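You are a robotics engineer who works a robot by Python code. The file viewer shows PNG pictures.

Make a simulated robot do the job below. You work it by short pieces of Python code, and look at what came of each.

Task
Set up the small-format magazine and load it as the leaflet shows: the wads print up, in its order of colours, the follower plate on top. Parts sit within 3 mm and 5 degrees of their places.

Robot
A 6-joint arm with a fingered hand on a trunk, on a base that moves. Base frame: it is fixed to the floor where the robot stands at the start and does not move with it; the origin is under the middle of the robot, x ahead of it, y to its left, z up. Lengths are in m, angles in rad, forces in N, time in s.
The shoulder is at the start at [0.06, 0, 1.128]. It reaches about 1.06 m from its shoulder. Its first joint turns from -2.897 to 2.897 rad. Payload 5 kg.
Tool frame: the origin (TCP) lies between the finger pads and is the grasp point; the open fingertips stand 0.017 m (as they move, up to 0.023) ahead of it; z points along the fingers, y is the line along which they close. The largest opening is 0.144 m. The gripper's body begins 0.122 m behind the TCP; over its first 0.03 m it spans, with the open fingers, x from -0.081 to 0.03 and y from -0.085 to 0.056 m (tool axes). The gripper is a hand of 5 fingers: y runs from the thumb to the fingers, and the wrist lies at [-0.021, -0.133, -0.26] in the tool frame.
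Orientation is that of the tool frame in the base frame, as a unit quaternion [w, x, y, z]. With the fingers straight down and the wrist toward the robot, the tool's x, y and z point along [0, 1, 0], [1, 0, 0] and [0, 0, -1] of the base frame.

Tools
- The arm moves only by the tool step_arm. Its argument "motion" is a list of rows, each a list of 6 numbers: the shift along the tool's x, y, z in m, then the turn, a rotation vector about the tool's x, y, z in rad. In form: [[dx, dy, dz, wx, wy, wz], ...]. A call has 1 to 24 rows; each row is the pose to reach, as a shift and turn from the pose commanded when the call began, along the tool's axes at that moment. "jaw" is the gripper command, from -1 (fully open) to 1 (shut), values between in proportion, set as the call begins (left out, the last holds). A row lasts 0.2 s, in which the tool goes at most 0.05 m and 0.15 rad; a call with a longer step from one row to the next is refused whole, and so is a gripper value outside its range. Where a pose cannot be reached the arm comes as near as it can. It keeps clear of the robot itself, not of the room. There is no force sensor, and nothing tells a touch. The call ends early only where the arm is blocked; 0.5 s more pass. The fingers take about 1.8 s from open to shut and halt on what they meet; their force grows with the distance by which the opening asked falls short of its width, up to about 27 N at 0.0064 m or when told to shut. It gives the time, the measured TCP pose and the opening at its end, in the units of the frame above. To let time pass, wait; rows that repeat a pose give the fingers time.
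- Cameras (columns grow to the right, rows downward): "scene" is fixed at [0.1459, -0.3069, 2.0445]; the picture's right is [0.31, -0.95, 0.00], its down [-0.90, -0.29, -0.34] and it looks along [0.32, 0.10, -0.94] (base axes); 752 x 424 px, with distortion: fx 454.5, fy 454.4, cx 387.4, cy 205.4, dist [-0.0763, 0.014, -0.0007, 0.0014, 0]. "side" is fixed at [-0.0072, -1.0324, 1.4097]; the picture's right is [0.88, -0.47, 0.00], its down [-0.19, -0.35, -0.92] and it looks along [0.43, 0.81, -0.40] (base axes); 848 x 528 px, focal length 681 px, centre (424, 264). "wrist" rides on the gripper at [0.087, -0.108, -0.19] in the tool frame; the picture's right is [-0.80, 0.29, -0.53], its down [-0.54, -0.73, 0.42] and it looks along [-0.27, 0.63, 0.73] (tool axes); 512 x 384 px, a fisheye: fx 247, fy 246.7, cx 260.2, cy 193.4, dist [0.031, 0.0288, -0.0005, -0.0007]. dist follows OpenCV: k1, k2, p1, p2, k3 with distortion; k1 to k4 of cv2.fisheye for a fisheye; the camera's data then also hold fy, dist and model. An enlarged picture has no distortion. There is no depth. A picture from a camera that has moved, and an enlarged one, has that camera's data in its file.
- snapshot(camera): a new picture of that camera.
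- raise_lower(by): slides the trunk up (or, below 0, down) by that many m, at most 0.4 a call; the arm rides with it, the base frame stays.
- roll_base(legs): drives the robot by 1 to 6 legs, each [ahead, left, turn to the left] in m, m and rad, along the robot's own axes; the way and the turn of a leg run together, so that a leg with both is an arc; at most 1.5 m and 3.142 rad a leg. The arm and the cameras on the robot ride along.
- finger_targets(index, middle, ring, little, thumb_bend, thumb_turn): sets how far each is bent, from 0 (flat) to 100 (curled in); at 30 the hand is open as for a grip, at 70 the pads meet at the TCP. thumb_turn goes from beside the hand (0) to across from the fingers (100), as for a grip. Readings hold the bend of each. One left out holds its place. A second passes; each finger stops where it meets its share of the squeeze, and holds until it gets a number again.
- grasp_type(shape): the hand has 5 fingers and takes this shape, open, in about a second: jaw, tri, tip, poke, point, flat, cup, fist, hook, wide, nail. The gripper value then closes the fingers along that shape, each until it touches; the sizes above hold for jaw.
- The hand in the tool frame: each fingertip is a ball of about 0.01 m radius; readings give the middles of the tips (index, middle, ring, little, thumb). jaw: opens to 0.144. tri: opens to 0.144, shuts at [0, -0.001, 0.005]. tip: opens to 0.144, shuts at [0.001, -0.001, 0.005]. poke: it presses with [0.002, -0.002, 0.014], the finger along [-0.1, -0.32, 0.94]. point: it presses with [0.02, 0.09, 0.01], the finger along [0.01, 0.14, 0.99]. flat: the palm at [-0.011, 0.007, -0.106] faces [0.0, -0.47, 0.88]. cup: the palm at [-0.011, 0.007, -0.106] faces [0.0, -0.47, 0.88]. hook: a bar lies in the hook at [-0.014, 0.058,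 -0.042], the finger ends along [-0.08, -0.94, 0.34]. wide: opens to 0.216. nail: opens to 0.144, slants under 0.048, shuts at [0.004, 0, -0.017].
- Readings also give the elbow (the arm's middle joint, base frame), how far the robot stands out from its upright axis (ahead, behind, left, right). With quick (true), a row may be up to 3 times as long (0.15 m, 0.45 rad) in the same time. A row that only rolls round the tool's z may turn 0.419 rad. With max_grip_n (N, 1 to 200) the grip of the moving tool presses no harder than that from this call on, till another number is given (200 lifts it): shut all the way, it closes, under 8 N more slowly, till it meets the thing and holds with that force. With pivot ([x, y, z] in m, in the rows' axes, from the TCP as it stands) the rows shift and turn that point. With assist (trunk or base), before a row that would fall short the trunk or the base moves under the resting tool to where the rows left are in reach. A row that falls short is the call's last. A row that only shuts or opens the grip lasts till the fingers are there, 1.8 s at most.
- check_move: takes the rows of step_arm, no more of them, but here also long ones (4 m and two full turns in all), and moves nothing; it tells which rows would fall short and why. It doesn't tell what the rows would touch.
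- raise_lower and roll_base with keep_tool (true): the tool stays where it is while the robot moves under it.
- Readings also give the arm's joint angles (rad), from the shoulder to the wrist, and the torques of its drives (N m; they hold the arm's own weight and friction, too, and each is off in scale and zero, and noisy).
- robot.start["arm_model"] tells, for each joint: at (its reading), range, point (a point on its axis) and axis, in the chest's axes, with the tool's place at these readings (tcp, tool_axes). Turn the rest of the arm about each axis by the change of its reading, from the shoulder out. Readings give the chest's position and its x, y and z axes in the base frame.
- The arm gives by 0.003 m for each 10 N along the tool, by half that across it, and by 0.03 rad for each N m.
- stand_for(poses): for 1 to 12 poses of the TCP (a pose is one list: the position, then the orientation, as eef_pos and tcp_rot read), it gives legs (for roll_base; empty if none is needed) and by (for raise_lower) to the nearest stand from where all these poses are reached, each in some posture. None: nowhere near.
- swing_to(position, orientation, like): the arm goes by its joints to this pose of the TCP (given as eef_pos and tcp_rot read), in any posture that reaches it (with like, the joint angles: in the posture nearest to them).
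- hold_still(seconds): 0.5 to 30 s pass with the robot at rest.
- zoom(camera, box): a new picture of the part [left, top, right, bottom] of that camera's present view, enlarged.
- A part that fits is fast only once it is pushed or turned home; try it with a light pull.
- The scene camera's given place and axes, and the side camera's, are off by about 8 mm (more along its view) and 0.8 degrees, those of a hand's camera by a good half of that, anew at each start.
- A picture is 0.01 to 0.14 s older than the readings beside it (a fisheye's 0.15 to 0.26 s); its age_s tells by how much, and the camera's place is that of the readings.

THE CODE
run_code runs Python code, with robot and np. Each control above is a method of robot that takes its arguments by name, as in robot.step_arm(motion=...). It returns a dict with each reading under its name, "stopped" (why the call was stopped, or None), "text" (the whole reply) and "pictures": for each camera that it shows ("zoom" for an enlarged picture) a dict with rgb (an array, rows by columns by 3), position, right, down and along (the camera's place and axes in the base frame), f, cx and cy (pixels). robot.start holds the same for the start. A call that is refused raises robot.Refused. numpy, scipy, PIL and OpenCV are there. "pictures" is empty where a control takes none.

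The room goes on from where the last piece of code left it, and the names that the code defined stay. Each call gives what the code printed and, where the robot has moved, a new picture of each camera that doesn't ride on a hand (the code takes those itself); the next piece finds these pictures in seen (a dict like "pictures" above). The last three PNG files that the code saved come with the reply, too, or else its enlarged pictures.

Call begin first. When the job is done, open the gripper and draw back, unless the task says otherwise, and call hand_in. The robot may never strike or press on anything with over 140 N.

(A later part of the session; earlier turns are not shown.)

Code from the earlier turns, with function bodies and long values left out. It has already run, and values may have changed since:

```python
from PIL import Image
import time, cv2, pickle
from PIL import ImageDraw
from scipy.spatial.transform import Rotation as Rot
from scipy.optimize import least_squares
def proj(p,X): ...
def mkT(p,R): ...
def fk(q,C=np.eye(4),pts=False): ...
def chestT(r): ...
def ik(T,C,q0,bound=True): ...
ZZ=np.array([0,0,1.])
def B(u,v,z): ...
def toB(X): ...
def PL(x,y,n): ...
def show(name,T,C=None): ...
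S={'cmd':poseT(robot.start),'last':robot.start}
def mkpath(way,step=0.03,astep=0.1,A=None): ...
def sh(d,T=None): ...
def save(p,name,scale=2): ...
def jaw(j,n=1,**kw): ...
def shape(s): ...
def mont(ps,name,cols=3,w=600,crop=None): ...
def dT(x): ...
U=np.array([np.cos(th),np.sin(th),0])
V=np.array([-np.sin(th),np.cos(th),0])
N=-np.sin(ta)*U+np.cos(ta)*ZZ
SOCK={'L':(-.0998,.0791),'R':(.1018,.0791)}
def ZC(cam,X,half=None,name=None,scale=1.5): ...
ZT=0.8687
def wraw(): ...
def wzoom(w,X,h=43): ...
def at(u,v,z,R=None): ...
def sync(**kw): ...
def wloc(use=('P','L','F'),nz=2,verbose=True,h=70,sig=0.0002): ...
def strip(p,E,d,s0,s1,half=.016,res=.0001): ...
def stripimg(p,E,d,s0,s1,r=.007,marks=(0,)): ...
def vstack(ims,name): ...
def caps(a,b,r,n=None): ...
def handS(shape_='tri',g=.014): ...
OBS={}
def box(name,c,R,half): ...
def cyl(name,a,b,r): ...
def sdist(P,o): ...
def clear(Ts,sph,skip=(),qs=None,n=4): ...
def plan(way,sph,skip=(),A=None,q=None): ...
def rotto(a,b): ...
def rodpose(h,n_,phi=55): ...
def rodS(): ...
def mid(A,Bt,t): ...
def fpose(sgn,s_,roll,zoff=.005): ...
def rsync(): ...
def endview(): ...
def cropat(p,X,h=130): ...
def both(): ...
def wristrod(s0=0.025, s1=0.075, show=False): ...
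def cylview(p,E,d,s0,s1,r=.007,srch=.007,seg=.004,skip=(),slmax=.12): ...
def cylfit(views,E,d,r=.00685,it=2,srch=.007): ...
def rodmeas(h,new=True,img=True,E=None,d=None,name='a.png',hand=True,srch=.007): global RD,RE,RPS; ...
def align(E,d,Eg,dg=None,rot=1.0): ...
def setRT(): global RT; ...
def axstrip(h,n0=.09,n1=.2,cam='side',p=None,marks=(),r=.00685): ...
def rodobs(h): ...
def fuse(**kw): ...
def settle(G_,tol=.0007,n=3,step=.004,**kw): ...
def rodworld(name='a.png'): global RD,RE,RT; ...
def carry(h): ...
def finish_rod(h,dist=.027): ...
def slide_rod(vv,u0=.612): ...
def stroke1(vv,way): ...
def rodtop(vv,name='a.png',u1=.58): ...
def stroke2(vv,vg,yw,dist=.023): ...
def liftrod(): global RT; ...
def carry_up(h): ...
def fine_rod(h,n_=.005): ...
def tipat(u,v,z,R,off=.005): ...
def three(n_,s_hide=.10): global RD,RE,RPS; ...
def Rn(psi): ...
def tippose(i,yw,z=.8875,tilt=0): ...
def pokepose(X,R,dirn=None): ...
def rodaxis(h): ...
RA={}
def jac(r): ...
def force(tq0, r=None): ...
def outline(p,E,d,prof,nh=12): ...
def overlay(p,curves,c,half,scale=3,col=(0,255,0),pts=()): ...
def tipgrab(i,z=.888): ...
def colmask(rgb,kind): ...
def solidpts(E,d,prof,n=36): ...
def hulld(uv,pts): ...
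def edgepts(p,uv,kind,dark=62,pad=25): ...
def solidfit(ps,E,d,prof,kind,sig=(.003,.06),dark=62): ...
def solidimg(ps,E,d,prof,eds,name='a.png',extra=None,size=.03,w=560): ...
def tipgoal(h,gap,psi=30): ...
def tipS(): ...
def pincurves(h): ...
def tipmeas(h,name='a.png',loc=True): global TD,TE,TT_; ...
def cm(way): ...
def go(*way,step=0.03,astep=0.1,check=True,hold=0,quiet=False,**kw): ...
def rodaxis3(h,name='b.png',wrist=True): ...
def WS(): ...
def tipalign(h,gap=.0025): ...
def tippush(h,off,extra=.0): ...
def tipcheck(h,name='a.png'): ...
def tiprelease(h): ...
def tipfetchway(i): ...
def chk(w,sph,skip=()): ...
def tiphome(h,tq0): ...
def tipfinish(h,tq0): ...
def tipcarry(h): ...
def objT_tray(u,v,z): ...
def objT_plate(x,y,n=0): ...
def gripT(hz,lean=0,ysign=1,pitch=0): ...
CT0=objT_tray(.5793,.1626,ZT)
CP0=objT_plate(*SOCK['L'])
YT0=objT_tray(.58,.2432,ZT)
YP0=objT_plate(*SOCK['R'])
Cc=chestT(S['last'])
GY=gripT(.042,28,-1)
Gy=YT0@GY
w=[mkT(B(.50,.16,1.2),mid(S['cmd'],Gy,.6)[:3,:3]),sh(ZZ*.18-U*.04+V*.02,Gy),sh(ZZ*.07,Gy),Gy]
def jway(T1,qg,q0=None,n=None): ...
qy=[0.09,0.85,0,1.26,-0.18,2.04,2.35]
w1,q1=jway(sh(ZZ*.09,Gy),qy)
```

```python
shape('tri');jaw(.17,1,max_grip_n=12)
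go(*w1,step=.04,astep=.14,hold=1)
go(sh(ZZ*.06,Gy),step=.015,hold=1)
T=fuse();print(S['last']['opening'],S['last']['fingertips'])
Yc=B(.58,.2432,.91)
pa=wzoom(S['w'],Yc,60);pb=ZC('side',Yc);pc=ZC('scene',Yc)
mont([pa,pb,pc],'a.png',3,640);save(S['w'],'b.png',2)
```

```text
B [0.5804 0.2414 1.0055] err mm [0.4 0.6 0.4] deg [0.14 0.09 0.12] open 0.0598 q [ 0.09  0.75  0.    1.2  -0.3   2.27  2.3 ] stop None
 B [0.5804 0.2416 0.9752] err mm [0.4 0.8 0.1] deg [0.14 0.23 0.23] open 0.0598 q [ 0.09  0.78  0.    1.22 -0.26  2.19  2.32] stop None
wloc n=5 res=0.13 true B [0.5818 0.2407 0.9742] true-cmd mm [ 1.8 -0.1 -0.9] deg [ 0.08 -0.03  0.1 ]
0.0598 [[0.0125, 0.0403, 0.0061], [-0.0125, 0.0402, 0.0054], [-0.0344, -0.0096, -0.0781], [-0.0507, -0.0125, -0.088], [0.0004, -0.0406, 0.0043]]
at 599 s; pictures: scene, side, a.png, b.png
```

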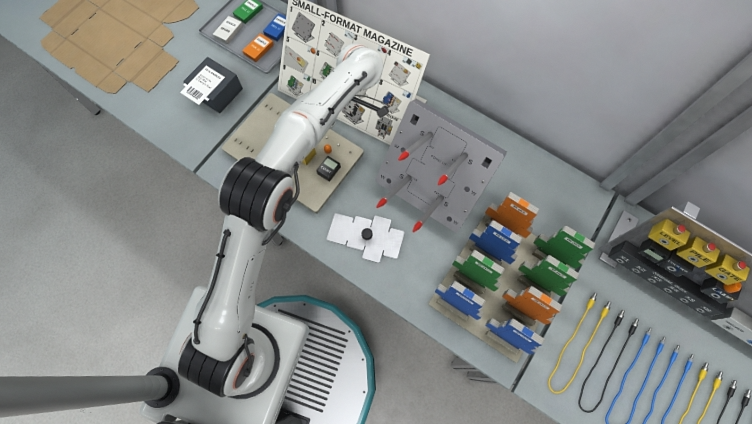

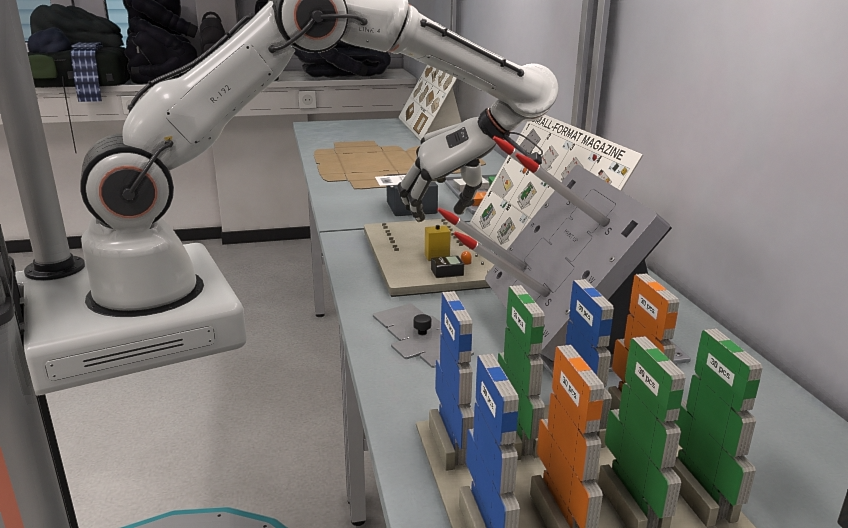

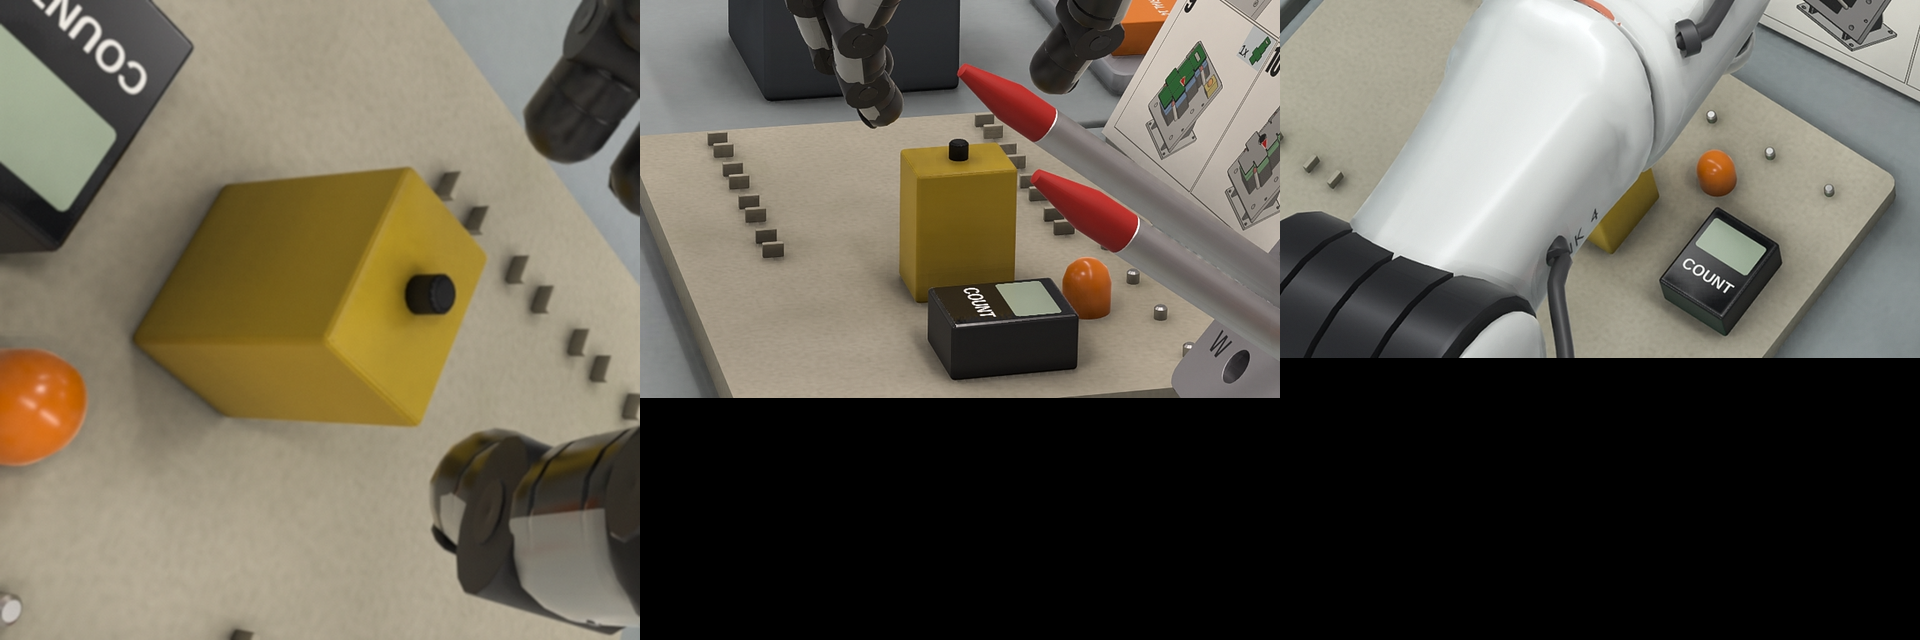

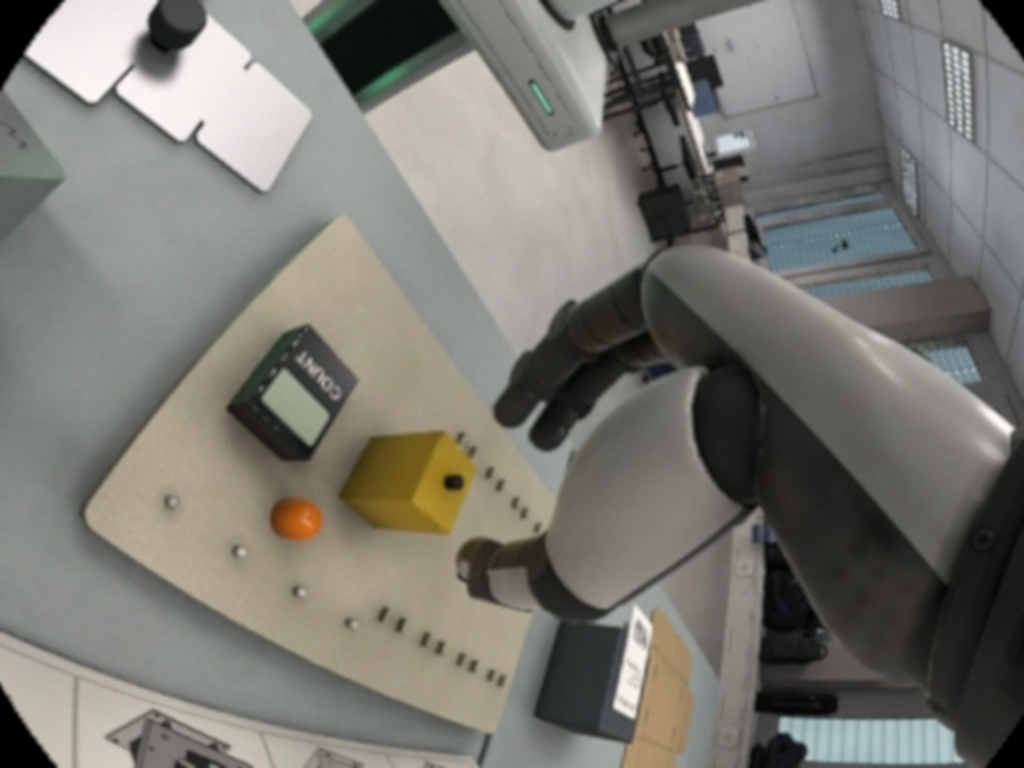

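```python
from scipy.ndimage import map_coordinates
def boxsil(T,bx,cam,ds=.0025):
    # bx=(cx,cy,z0,z1,hx,hy,r): silhouette sample points (world), with edge directions and ids
    cx,cy,z0,z1,hx,hy,r=bx;c=np.array([cx,cy,(z0+z1)/2]);hh=np.array([hx,hy,(z1-z0)/2])-r
    co=T[:3,:3].T@(cam-T[:3,3])-c;out=[]
    for a in range(3):
        b,d=(a+1)%3,(a+2)%3
        for sb in(-1,1):
            for sd in(-1,1):
                if (co[b]*sb>hh[b]+r)!=(co[d]*sd>hh[d]+r):
                    n=max(3,int(2*hh[a]/ds))
                    for t in np.linspace(-1,1,n+2)[1:-1]: out.append((a,sb,sd,t))
    return out
def silpts(T,bx,cam,ids):
    cx,cy,z0,z1,hx,hy,r=bx;c=np.array([cx,cy,(z0+z1)/2]);hh=np.array([hx,hy,(z1-z0)/2])-r
    ids=np.array(ids);a=ids[:,0].astype(int);k=np.arange(len(a));P=np.zeros((len(a),3));E=np.zeros_like(P);O=np.zeros_like(P)
    P[k,a]=ids[:,3]*hh[a];P[k,(a+1)%3]=ids[:,1]*hh[(a+1)%3];P[k,(a+2)%3]=ids[:,2]*hh[(a+2)%3];E[k,a]=1;O[k,(a+1)%3]=ids[:,1];O[k,(a+2)%3]=ids[:,2]
    P=(P+c)@T[:3,:3].T+T[:3,3];E=E@T[:3,:3].T;O=O@T[:3,:3].T
    n=np.cross(E,P-cam);n/=np.linalg.norm(n,axis=1,keepdims=True);n*=np.sign((n*O).sum(1))[:,None]
    return P+n*r,n
def occl(P,cam,sph=None,boxes=(),rods=True,mg=.002):
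    bad=np.zeros(len(P),bool);D=P-cam;L=np.linalg.norm(D,axis=1);D=D/L[:,None]
    sp_=[] if sph is None else list(sph)
    if rods:
        for h_ in RA: sp_+=caps(RA[h_][0]+RA[h_][1]*.03,RA[h_][0]+RA[h_][1]*.205,.007)
    if len(sp_):
        sp_=np.array(sp_);C=sp_[:,:3]-cam;t=D@C.T;d2=(C**2).sum(1)[None]-t**2
        bad|=((d2<(sp_[:,3]+mg)**2)&(t>0.03)&(t<L[:,None]+.012)).any(1)
    for T,bx in boxes:
        cx,cy,z0,z1,hx,hy,r=bx;o=T[:3,:3].T@(cam-T[:3,3]);d=D@T[:3,:3]
        lo=(np.array([cx-hx,cy-hy,z0])-mg/2-o)/d;hi=(np.array([cx+hx,cy+hy,z1])+mg/2-o)/d
        t0=np.minimum(lo,hi).max(1);t1=np.maximum(lo,hi).min(1);bad|=(t0<t1)&(t0<L+.05)
    return bad
def edgesearch(p,P,n,srch,ming=2.0):
    im=p.setdefault('_f',cv2.GaussianBlur(np.sqrt(p['rgb'].astype(np.float32))*16,(0,0),1.0));H,W=im.shape[:2]
    ss=np.arange(-srch,srch+1e-9,.0001);E=np.cross(n,P-p['position']);E/=np.linalg.norm(E,axis=1,keepdims=True)
    acc=0
    for e in (-.0008,-.0004,0,.0004,.0008):
        uv=proj(p,(P[:,None]+E[:,None]*e+n[:,None]*ss[None,:,None]).reshape(-1,3))
        acc=acc+np.stack([map_coordinates(im[...,c],[uv[:,1]-.5,uv[:,0]-.5],order=1,mode='nearest') for c in range(3)],-1).reshape(len(P),len(ss),3)/5
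    g=np.linalg.norm(acc[:,4:]-acc[:,:-4],axis=2);s2=ss[2:-2];gw=g*np.exp(-.5*(s2/srch/.8)**2);j=gw.argmax(1);k=np.arange(len(P))
    jj=np.clip(j[:,None]+np.arange(-3,4),0,len(s2)-1);ww=np.maximum(g[k[:,None],jj]-.6*g[k,j][:,None],0)+1e-9;so=(s2[jj]*ww).sum(1)/ww.sum(1)
    uv=proj(p,P);ok=(g[k,j]>ming*4)&(j>1)&(j<len(s2)-2)&(uv[:,0]>5)&(uv[:,0]<W-5)&(uv[:,1]>5)&(uv[:,1]<H-5)
    return P+n*so[:,None],ok
def boxfit(ps,T,bxs,sph=None,free=(),sig=(.002,.04),srchs=(.003,.0015,.0008),extra=(),name='a.png',w=640,size=.06,use=None):
    bxs=[list(b) for b in bxs];T0=T.copy();x=np.zeros(6+len(free))
    def par(x):
        b2=[list(b) for b in bxs]
        for k,(i,j) in enumerate(free): b2[i][j]+=x[6+k]
        return T0@dT(x[:6]),b2
    for sr in srchs:
        T,b2=par(x);obs=[]
        for ip,p in enumerate(ps):
            cam=np.array(p['position'])
            for i,bx in enumerate(b2):
                if use is not None and i not in use: continue
                ids=boxsil(T,bx,cam);P,n=silpts(T,bx,cam,ids)
                Q,ok=edgesearch(p,P,n,sr);ok&=~occl(P,cam,sph,[(T,b) for k,b in enumerate(b2) if k!=i]+list(extra))
                if ok.sum(): obs.append((ip,i,[d for d,o in zip(ids,ok) if o],Q[ok]))
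        def f(x):
            T,b2=par(x);r=[]
            for ip,i,ids,Q in obs:
                cam=np.array(ps[ip]['position']);P,n=silpts(T,b2[i],cam,ids);r.append(((Q-P)*n).sum(1)/.0003)
            return np.concatenate(r+[x[:3]/sig[0],x[3:6]/sig[1],x[6:]/.003])
        s=least_squares(f,x,loss='cauchy',f_scale=max(.7,sr/.0012),x_scale=[.001]*3+[.02]*3+[.001]*len(free));x=s.x
    T,b2=par(x);res=np.median(np.abs(s.fun[:-len(x)]))*.3
    if name:
        ims=[]
        for ip,p in enumerate(ps):
            cam=np.array(p['position']);cv=[proj(p,silpts(T,b,cam,boxsil(T,b,cam,.0015))[0]) for b in b2]
            c3=T[:3,3]+T[:3,2]*(b2[0][3]*.3);c=proj(p,c3)[0];half=int(size*p['f']/np.linalg.norm(c3-cam))
            pts=[u for o in obs if o[0]==ip for u in proj(p,o[3])]
            sc=max(1,int(round(w/2/half)));im=Image.fromarray(overlay(p,cv,c,half,sc));dr=ImageDraw.Draw(im)
            for u in pts:
                u=(u-np.array([int(c[0])-half,int(c[1])-half]))*sc;dr.ellipse([u[0]-1,u[1]-1,u[0]+1,u[1]+1],fill=(255,0,255))
            ims.append(np.array(im))
        mont(ims,name,len(ims),w)
    return T,b2,res,[(o[0],o[1],len(o[2])) for o in obs]
def handW(shape_,T=None):
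    T=S['T'] if T is None else T;s=handS(shape_,S['last']['opening']+.002)[:-15].copy();s[:,:3]=s[:,:3]@T[:3,:3].T+T[:3,3];return s
def relrep(T,T0):
    D=np.linalg.inv(T0)@T;return 'mm %s deg %s'%((D[:3,3]*1000).round(2),np.degrees(Rot.from_matrix(D[:3,:3]).as_rotvec()).round(2))
YB=[(0,0,0,.061,.0175,.022,.001)];CB=[(0,0,0,.026,.022,.027,.001)]
Ty,YB2,res,cnt=boxfit([pa,pb],YT0,YB,handW('tri'),free=[(0,3),(0,4),(0,5)],extra=[(CT0,CB[0])])
print(relrep(Ty,YT0),np.round(YB2,4),res,cnt)
Cc_=B(.5793,.1626,.885);pa2=wzoom(S['w'],Cc_,50)
Tc,CB2,res,cnt=boxfit([pa2,pb,pc],CT0,CB,handW('tri'),free=[(0,3),(0,4),(0,5)],name='b.png',size=.05)
print(relrep(Tc,CT0),np.round(CB2,4),res,cnt)
```

```text
mm [-0.51 -0.13 -0.83] deg [0.1  0.32 0.24] [[0.     0.     0.     0.0624 0.0173 0.0227 0.001 ]] 0.07132559641959604 [(0, 0, 108), (1, 0, 88)]
mm [-1.83  1.22  0.15] deg [-0.04 -0.42  0.8 ] [[0.     0.     0.     0.0255 0.0216 0.0276 0.001 ]] 0.08685119545139151 [(0, 0, 92), (1, 0, 85), (2, 0, 90)]
at 599 s; pictures: a.png, b.png
```

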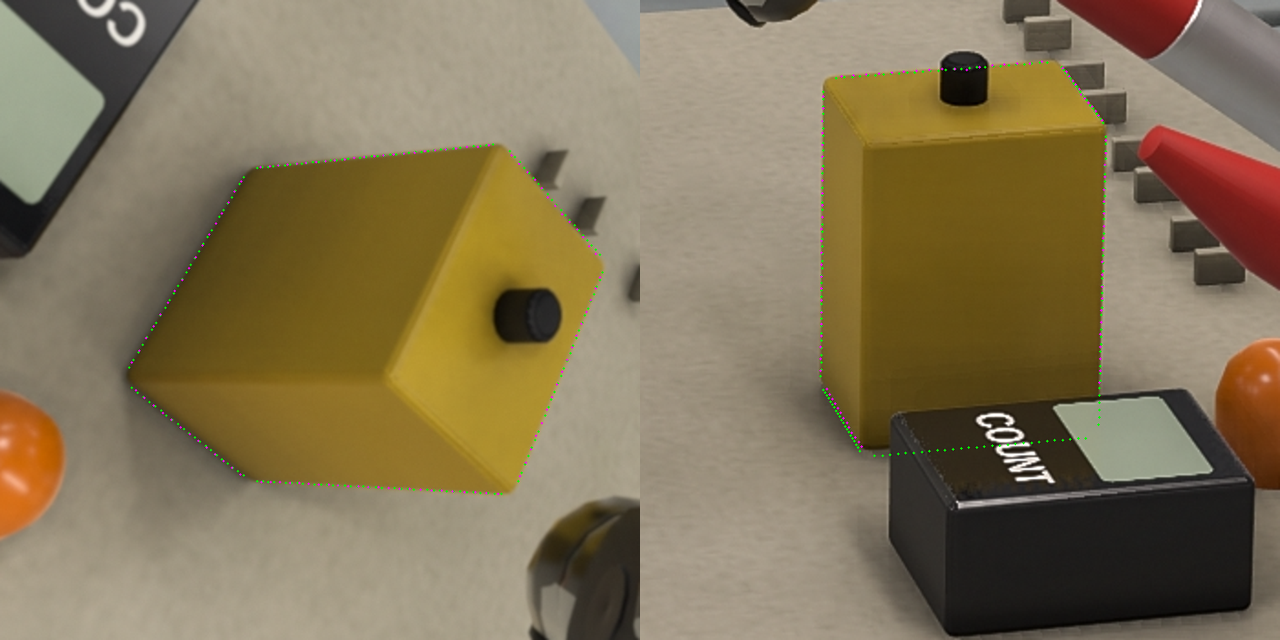

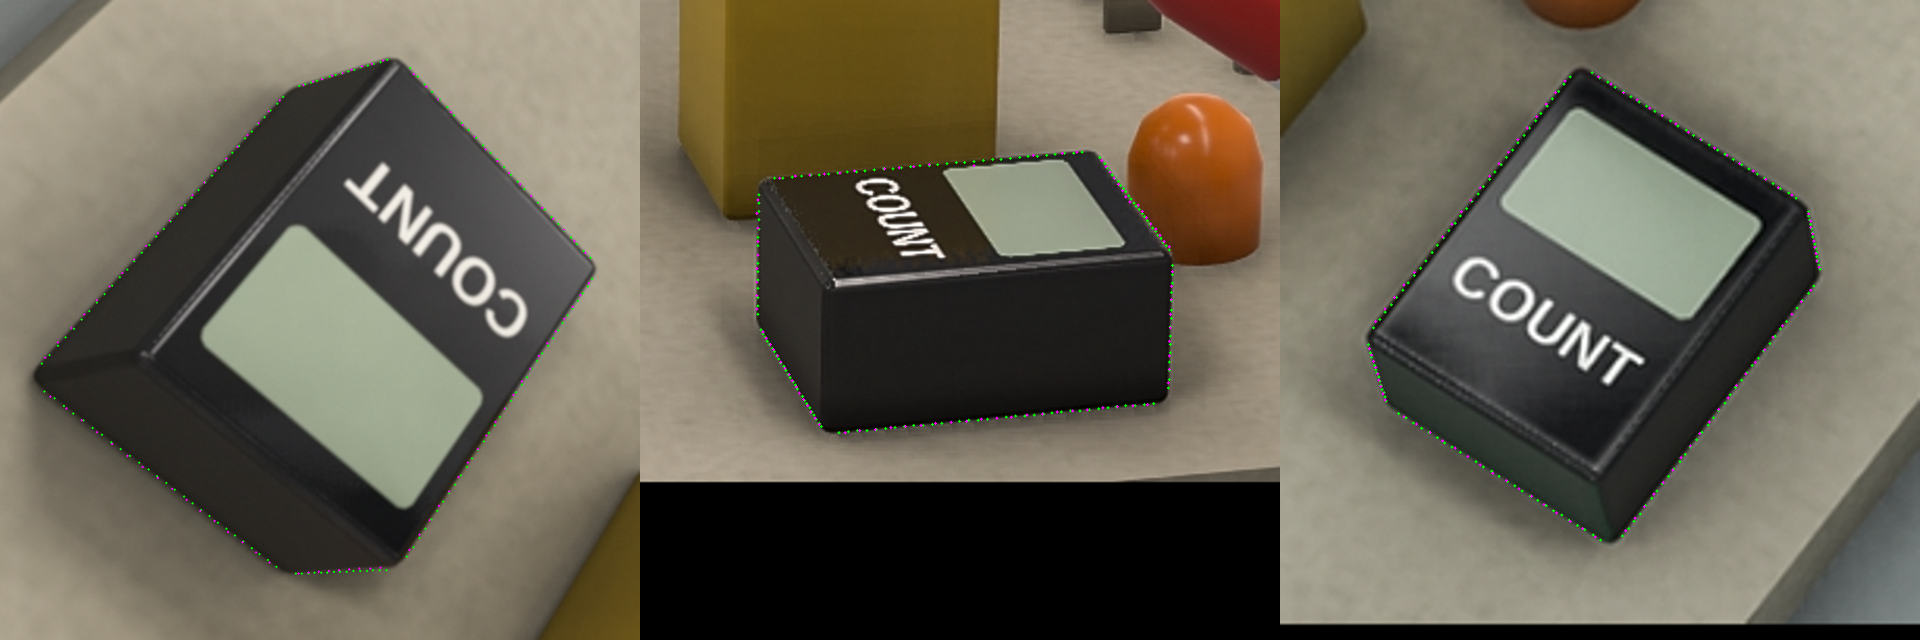

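```python
YB=[tuple(YB2[0])];CB=[tuple(CB2[0])];TyT=Ty.copy();TcT=Tc.copy()
YT1=objT_tray(*toB(Ty[:3,3])[:2],ZT);Gy=YT1@GY
go(sh(ZZ*.015,Gy),step=.012,hold=1,quiet=True)
p1=ZC('side',B(.72,.05,1.06));fuse()
go(Gy,step=.005,hold=1);fuse();go(Gy,step=.003,hold=1,quiet=True)
p2=ZC('side',Yc)
r=jaw(1,2,max_grip_n=12);print(r['opening'],r['fingertips']);tq0=r['joint torques']
T=wloc();pa=wzoom(S['w'],Yc,60);pb=ZC('side',Yc)
Ty,_,res,cnt=boxfit([pa,pb],TyT,YB,handW('tri'),extra=[(TcT,CB[0])]);print(relrep(Ty,TyT),res,cnt)
mont([p1,p2],'b.png',2,700)
```

```text
wloc n=4 res=0.09 true B [0.5803 0.2427 0.9295] true-cmd mm [ 0.4  1.3 -0.6] deg [0.09 0.13 0.2 ]
 B [0.5791 0.2419 0.9142] err mm [-0.8  0.5 -0.9] deg [ 0.38 -0.06 -0.53] open 0.0598 q [ 0.09  0.85  0.    1.26 -0.17  2.03  2.36] stop None
wloc n=3 res=0.13 true B [0.5798 0.2408 0.9143] true-cmd mm [-0.  -0.6 -0.8] deg [ 0.39 -0.17 -0.34]
0.0414 [[0.012, 0.0301, 0.0059], [-0.0125, 0.0298, 0.0052], [-0.0354, -0.0092, -0.0894], [-0.0508, -0.0093, -0.0972], [0.0001, -0.0336, 0.004]]
wloc n=3 res=0.17 true B [0.5794 0.2405 0.9145] true-cmd mm [-0.4 -0.9 -0.6] deg [-0.38  0.06  0.19]
mm [0.6  1.   0.46] deg [ 0.33  0.17 -0.69] 0.14246956853519283 [(0, 0, 59), (1, 0, 68)]
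at 605 s; pictures: scene, side, a.png, b.png
```

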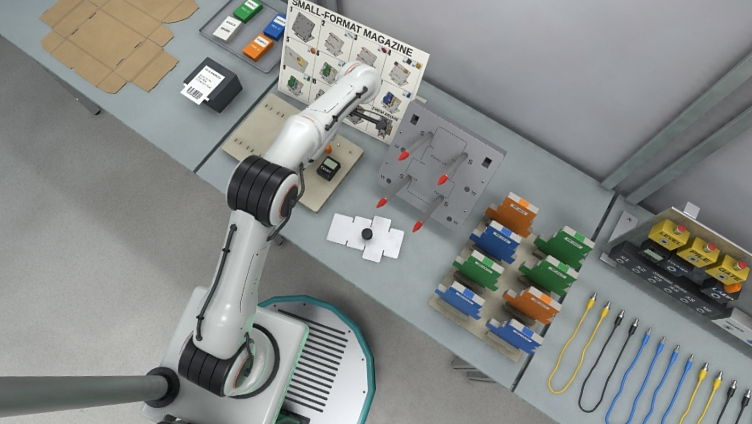

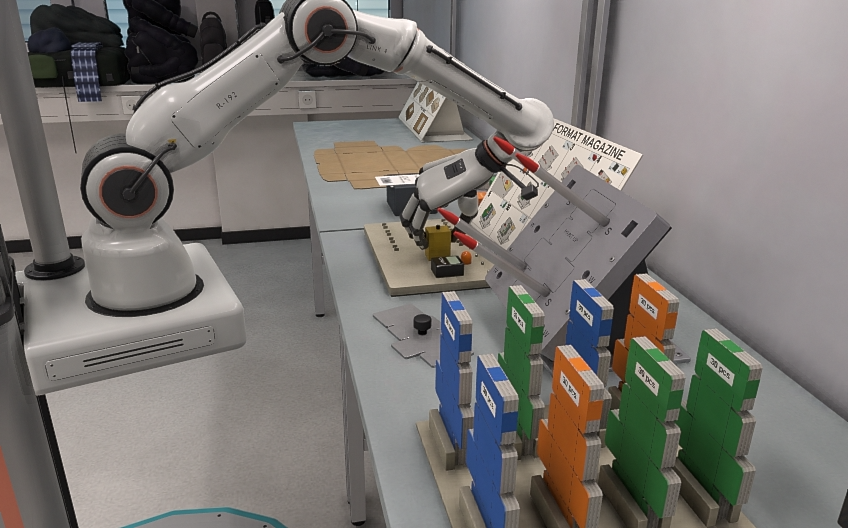

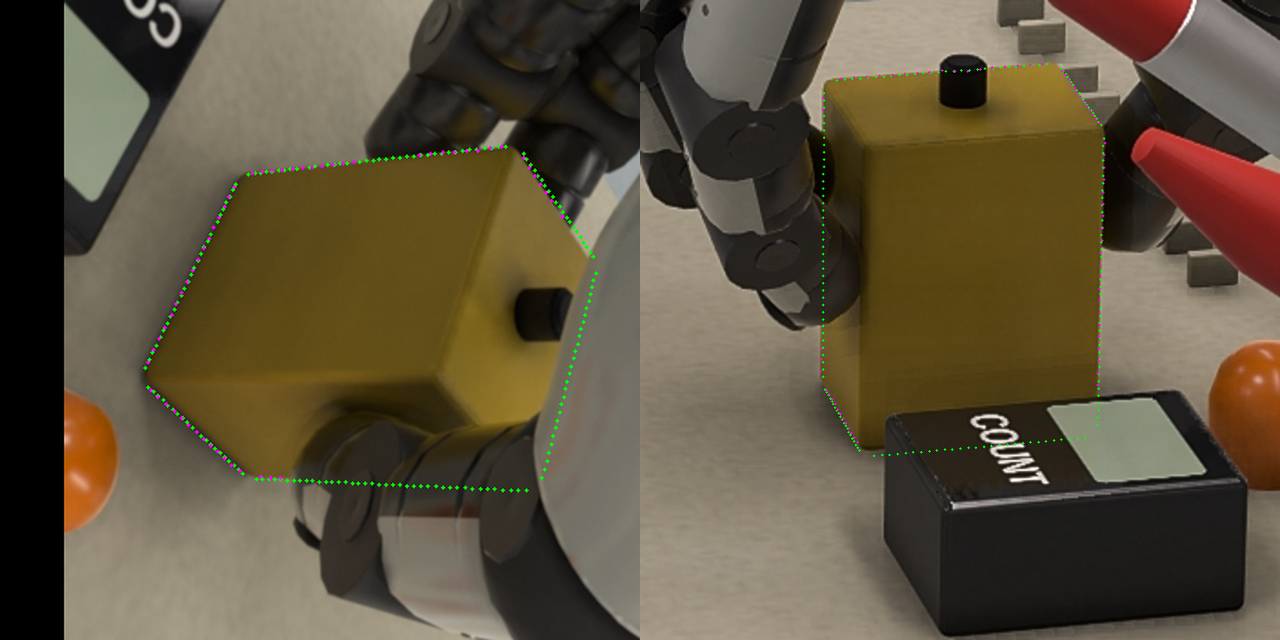

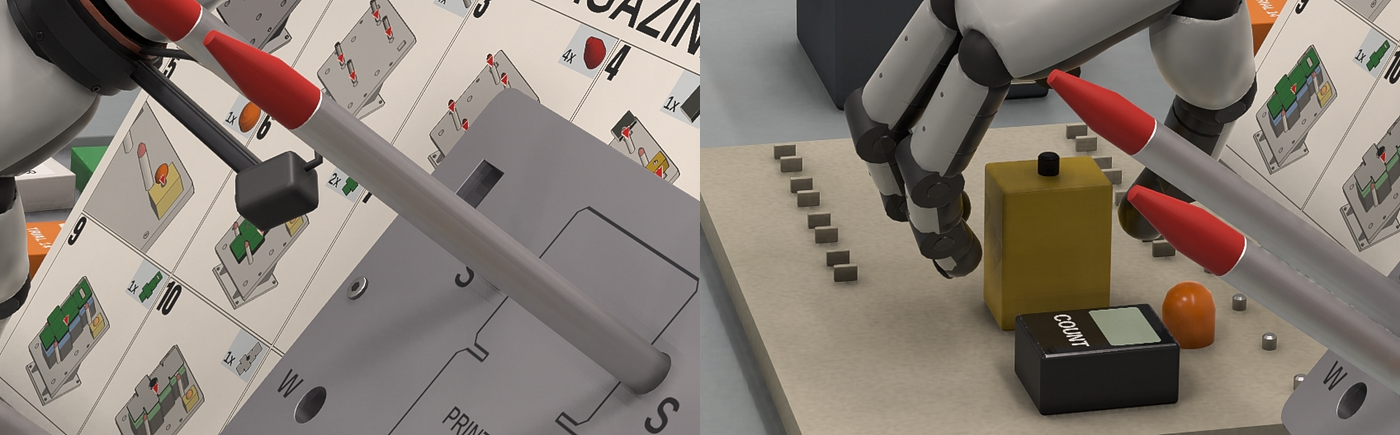

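```python
for k in range(3):
    go(sh(ZZ*.006),step=.002,hold=1,quiet=True);print((toB(force(tq0))).round(1),S['last']['opening'])
    F=toB(force(tq0))
    if abs(F[2])>12: break
T=wloc();Yc2=T[:3,3]-ZZ*.025;pa=wzoom(S['w'],Yc2,70);pb=ZC('side',Yc2)
mont([pa,pb],'a.png',2,900)
```

```text
[ 1.5 -0.2  1.6] 0.0412
[-0.2 -1.1  1.4] 0.0412
[-0.2 -0.6  1.3] 0.0412
wloc n=5 res=0.15 true B [0.5801 0.2393 0.9329] true-cmd mm [ 0.2 -2.1 -0.2] deg [-0.42 -0.1   0.2 ]
at 608 s; pictures: scene, side, a.png
```

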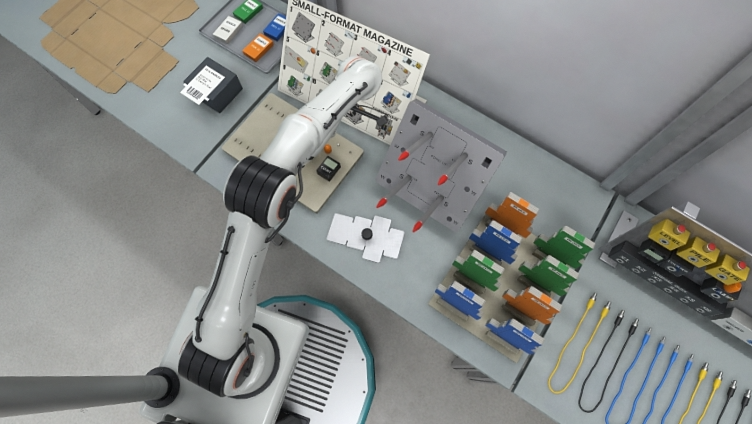

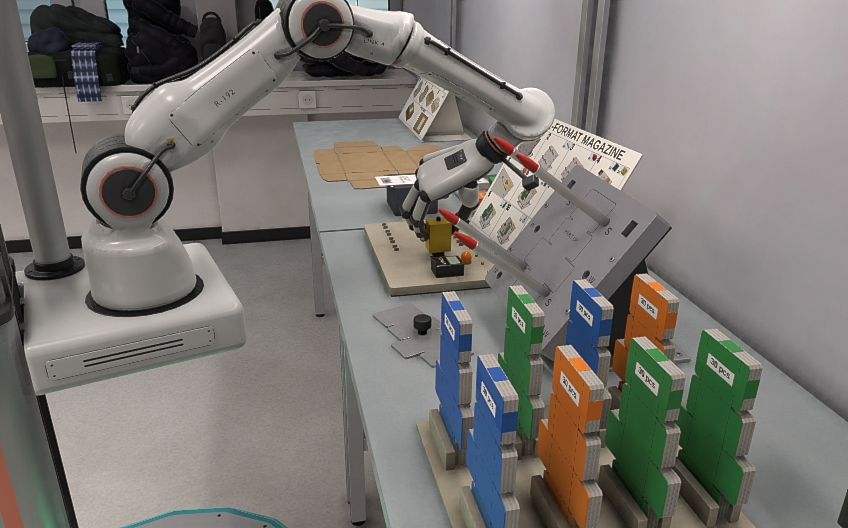

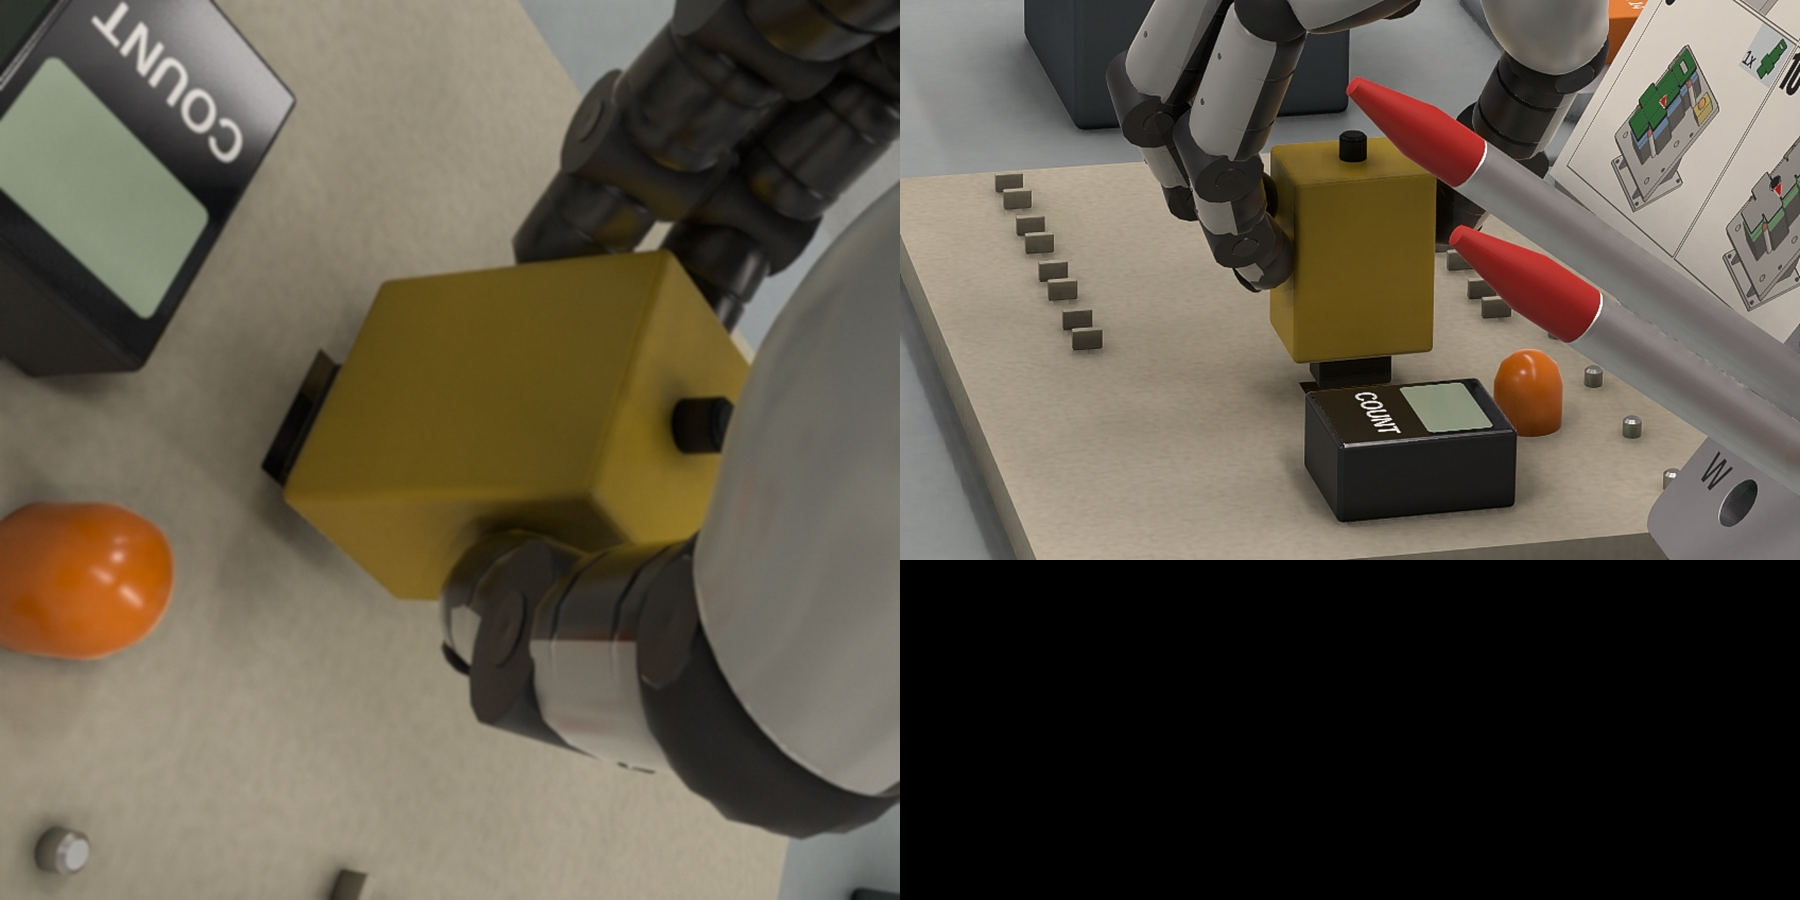

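```python
OH=np.linalg.inv(Gy)@YT1  # object in hand
go(sh(ZZ*.022),step=.004,hold=1,quiet=True)
T=wloc();Ty=T@OH;pa=wzoom(S['w'],Ty[:3,3]+ZZ*.02,70);pb=ZC('side',Ty[:3,3]+ZZ*.02)
YB=[YB[0],(0,0,-.016,0.002,.008,.012,.0005)]
Ty,YB2,res,cnt=boxfit([pa,pb],Ty,YB,handW('tri'),free=[(1,1),(1,2),(1,5)],extra=[(TcT,CB[0])],srchs=(.004,.002,.0008),w=900);print(relrep(Ty,T@OH),np.round(YB2,4),res,cnt)
```

```text
wloc n=5 res=0.13 true B [0.5807 0.2392 0.9551] true-cmd mm [ 0.9 -2.2 -0.1] deg [-0.45 -0.15  0.18]
mm [-1.33  0.63 -0.24] deg [-0.44  0.87  0.67] [[ 0.      0.      0.      0.0624  0.0173  0.0227  0.001 ]
 [ 0.     -0.0002 -0.0133  0.002   0.008   0.0116  0.0005]] 0.08939033702081067 [(0, 0, 46), (1, 0, 49), (1, 1, 17)]
at 610 s; pictures: scene, side, a.png
```

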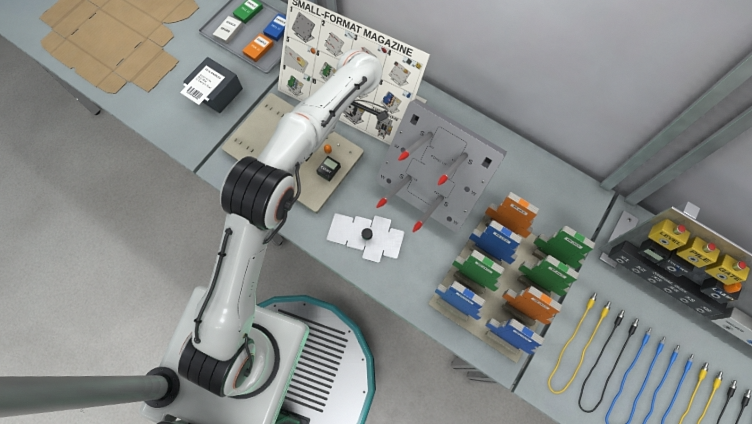

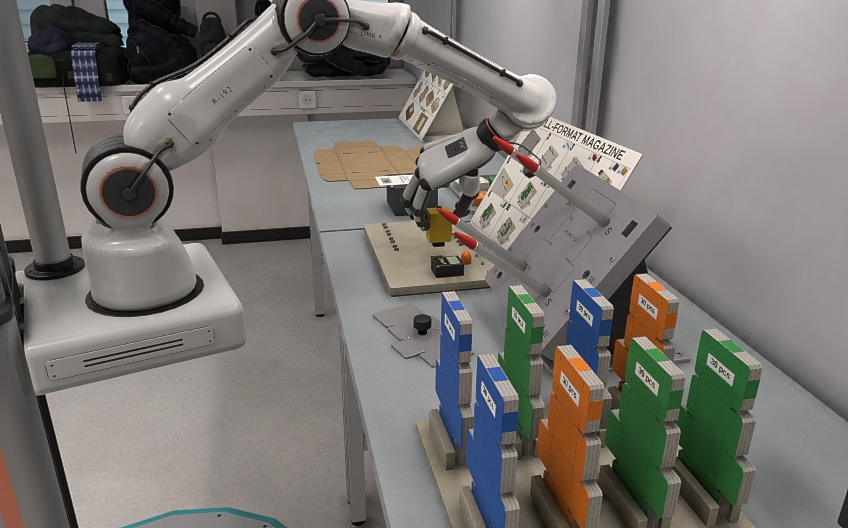

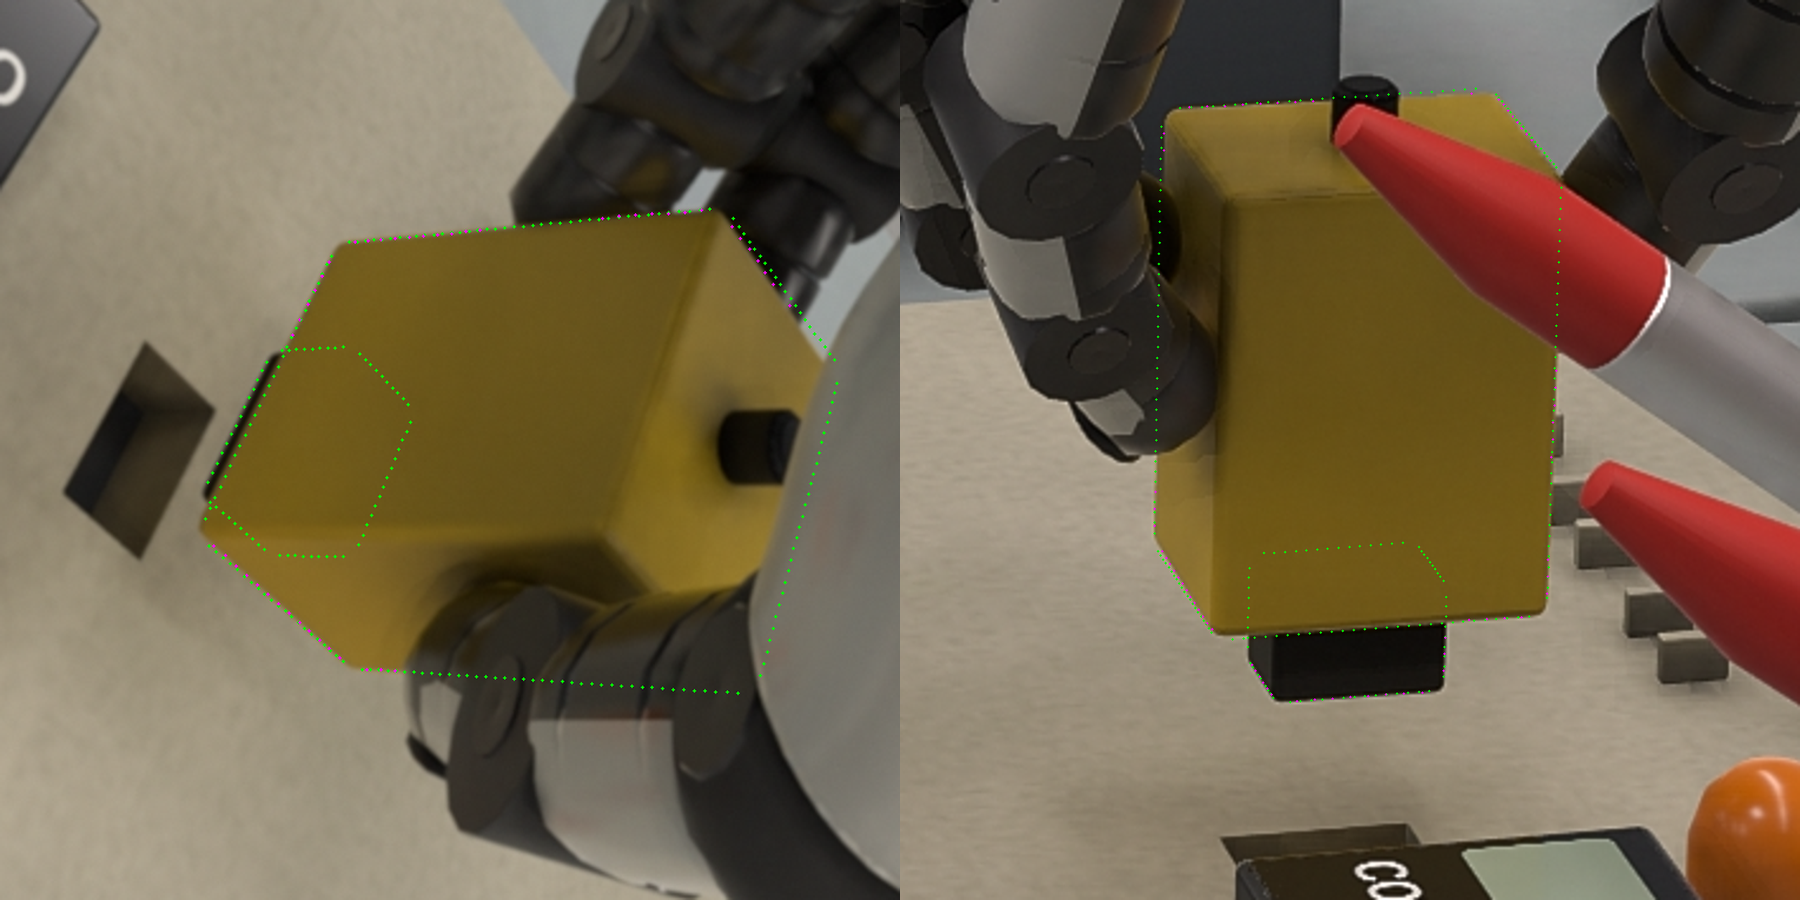

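```python
OBS.pop('yellow',None)
YB=[(0,0,0,.0620,.0173,.0226,.001),(0,0,-.0138,0.002,.008,.0118,.0005)]
OH=np.linalg.inv(T)@Ty
def objS(OH,bx):
    cx,cy,z0,z1,hx,hy,r=bx;P=np.array([(x,y,z) for x in np.linspace(-hx+.004,hx-.004,3) for y in np.linspace(-hy+.004,hy-.004,4) for z in np.linspace(z0+.004,z1-.004,4)])
    return np.c_[P@OH[:3,:3].T+OH[:3,3],np.full(len(P),.005)]
def hold_at(x,y,n): return objT_plate(x,y,n)@np.linalg.inv(OH)
spy=np.r_[handS('tri',.044),objS(OH,YB[0]),objS(OH,YB[1])]
A=sh(ZZ*.05);qA,_=ik(A,chestT(S['last']),S['last']['joint angles'])
w2,q2=jway(hold_at(-.17,.17,.19),[0.2,0.1,0,1.5,-0.2,1.4,2.4],qA);print(q2.round(2))
sx,sy=SOCK['R']
wy=[A]+w2+[hold_at(sx+.02,.16,.19),hold_at(sx+.015,sy+.02,.09),hold_at(sx,sy,.035)]
chk(wy+[hold_at(sx,sy,0.0)],spy,('plate','tray'))
print(clear(mkpath(wy,.015,.06),spy,('R','T','tray','table','lamp','counter')))
```

```text
[ 0.39 -0.01  0.    1.5  -0.15  1.8   2.12]
reach True 68 68 [ 0.82  0.54  0.    1.25 -0.07  1.68  1.67] min|q6| 1.68 max|q6| 2.26 min q4 1.1
    ('Rur', np.float64(12.9), 66, [-0.06, 0.021, -0.066])
    ('Tur', np.float64(13.7), 64, [-0.06, 0.021, -0.066])
    ('wadC', np.float64(37.5), 67, [0.014, 0.062, -0.046])
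    ('lamp', np.float64(39.2), 0, [0.029, -0.019, 0.034])
q2min -0.01 q7 1.42 2.33
[('plate', np.float64(20.2), 64, [0.023, 0.007, 0.052]), ('wadC', np.float64(53.0), 64, [0.014, 0.062, -0.046]), ('wadD', np.float64(69.4), 64, [0.029, 0.018, 0.033]), ('wadB', np.float64(72.2), 64, [0.014, 0.059, -0.055])]
at 610 s; pictures: none, as the robot has not moved
```

```python
go(*wy[:-2],step=.03,astep=.1,quiet=True)
go(wy[-2],step=.02,hold=1)
p1=ZC('side',PL(.06,.07,.17),half=110);p2=ZC('scene',PL(.06,.07,.15),half=90);mont([p1,p2],'b.png',2,900)
def objmeas(BX,goal,shape_='tri',name='a.png',cams=('side','scene'),srchs=(.003,.0015,.0008),sig=(.002,.03),h=70):
    global OH,TO
    T=wloc(use=('P',),verbose=False);To=T@OH;c=To[:3,3]+To[:3,2]*.015
    ps=[wzoom(S['w'],c,h)]+[ZC(k,c) for k in cams]
    TO,_,res,cnt=boxfit(ps,To,BX,handW(shape_),name=name,srchs=srchs,sig=sig,size=.055)
    print('in hand change',relrep(TO,To),'res %.2f'%res,cnt);OH=np.linalg.inv(T)@TO
    D=np.linalg.inv(goal)@TO;pe=D[:3,3]+D[:3,2]*BX[1][2]
    print('  to goal',relrep(TO,goal),'peg end',(pe*1000).round(2));S['ops']=ps;return pe
pe=objmeas(YB,YP0)
```

```text
B [ 0.6444 -0.2204  1.1855] err mm [-0.   0.3  3.6] deg [-0.17  0.12  0.25] open 0.0412 q [ 0.89  0.39  0.    1.28 -0.16  1.85  1.57] stop None
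in hand change mm [-0.74  0.06 -0.26] deg [ 0.6   0.   -0.17] res 0.11 [(0, 0, 53), (0, 1, 9), (1, 0, 74), (1, 1, 15), (2, 0, 61)]
  to goal mm [14.52 21.93 91.26] deg [ 0.46 -0.03  0.15] peg end [14.53 22.04 77.46]
at 619 s; pictures: scene, side, b.png, a.png
```

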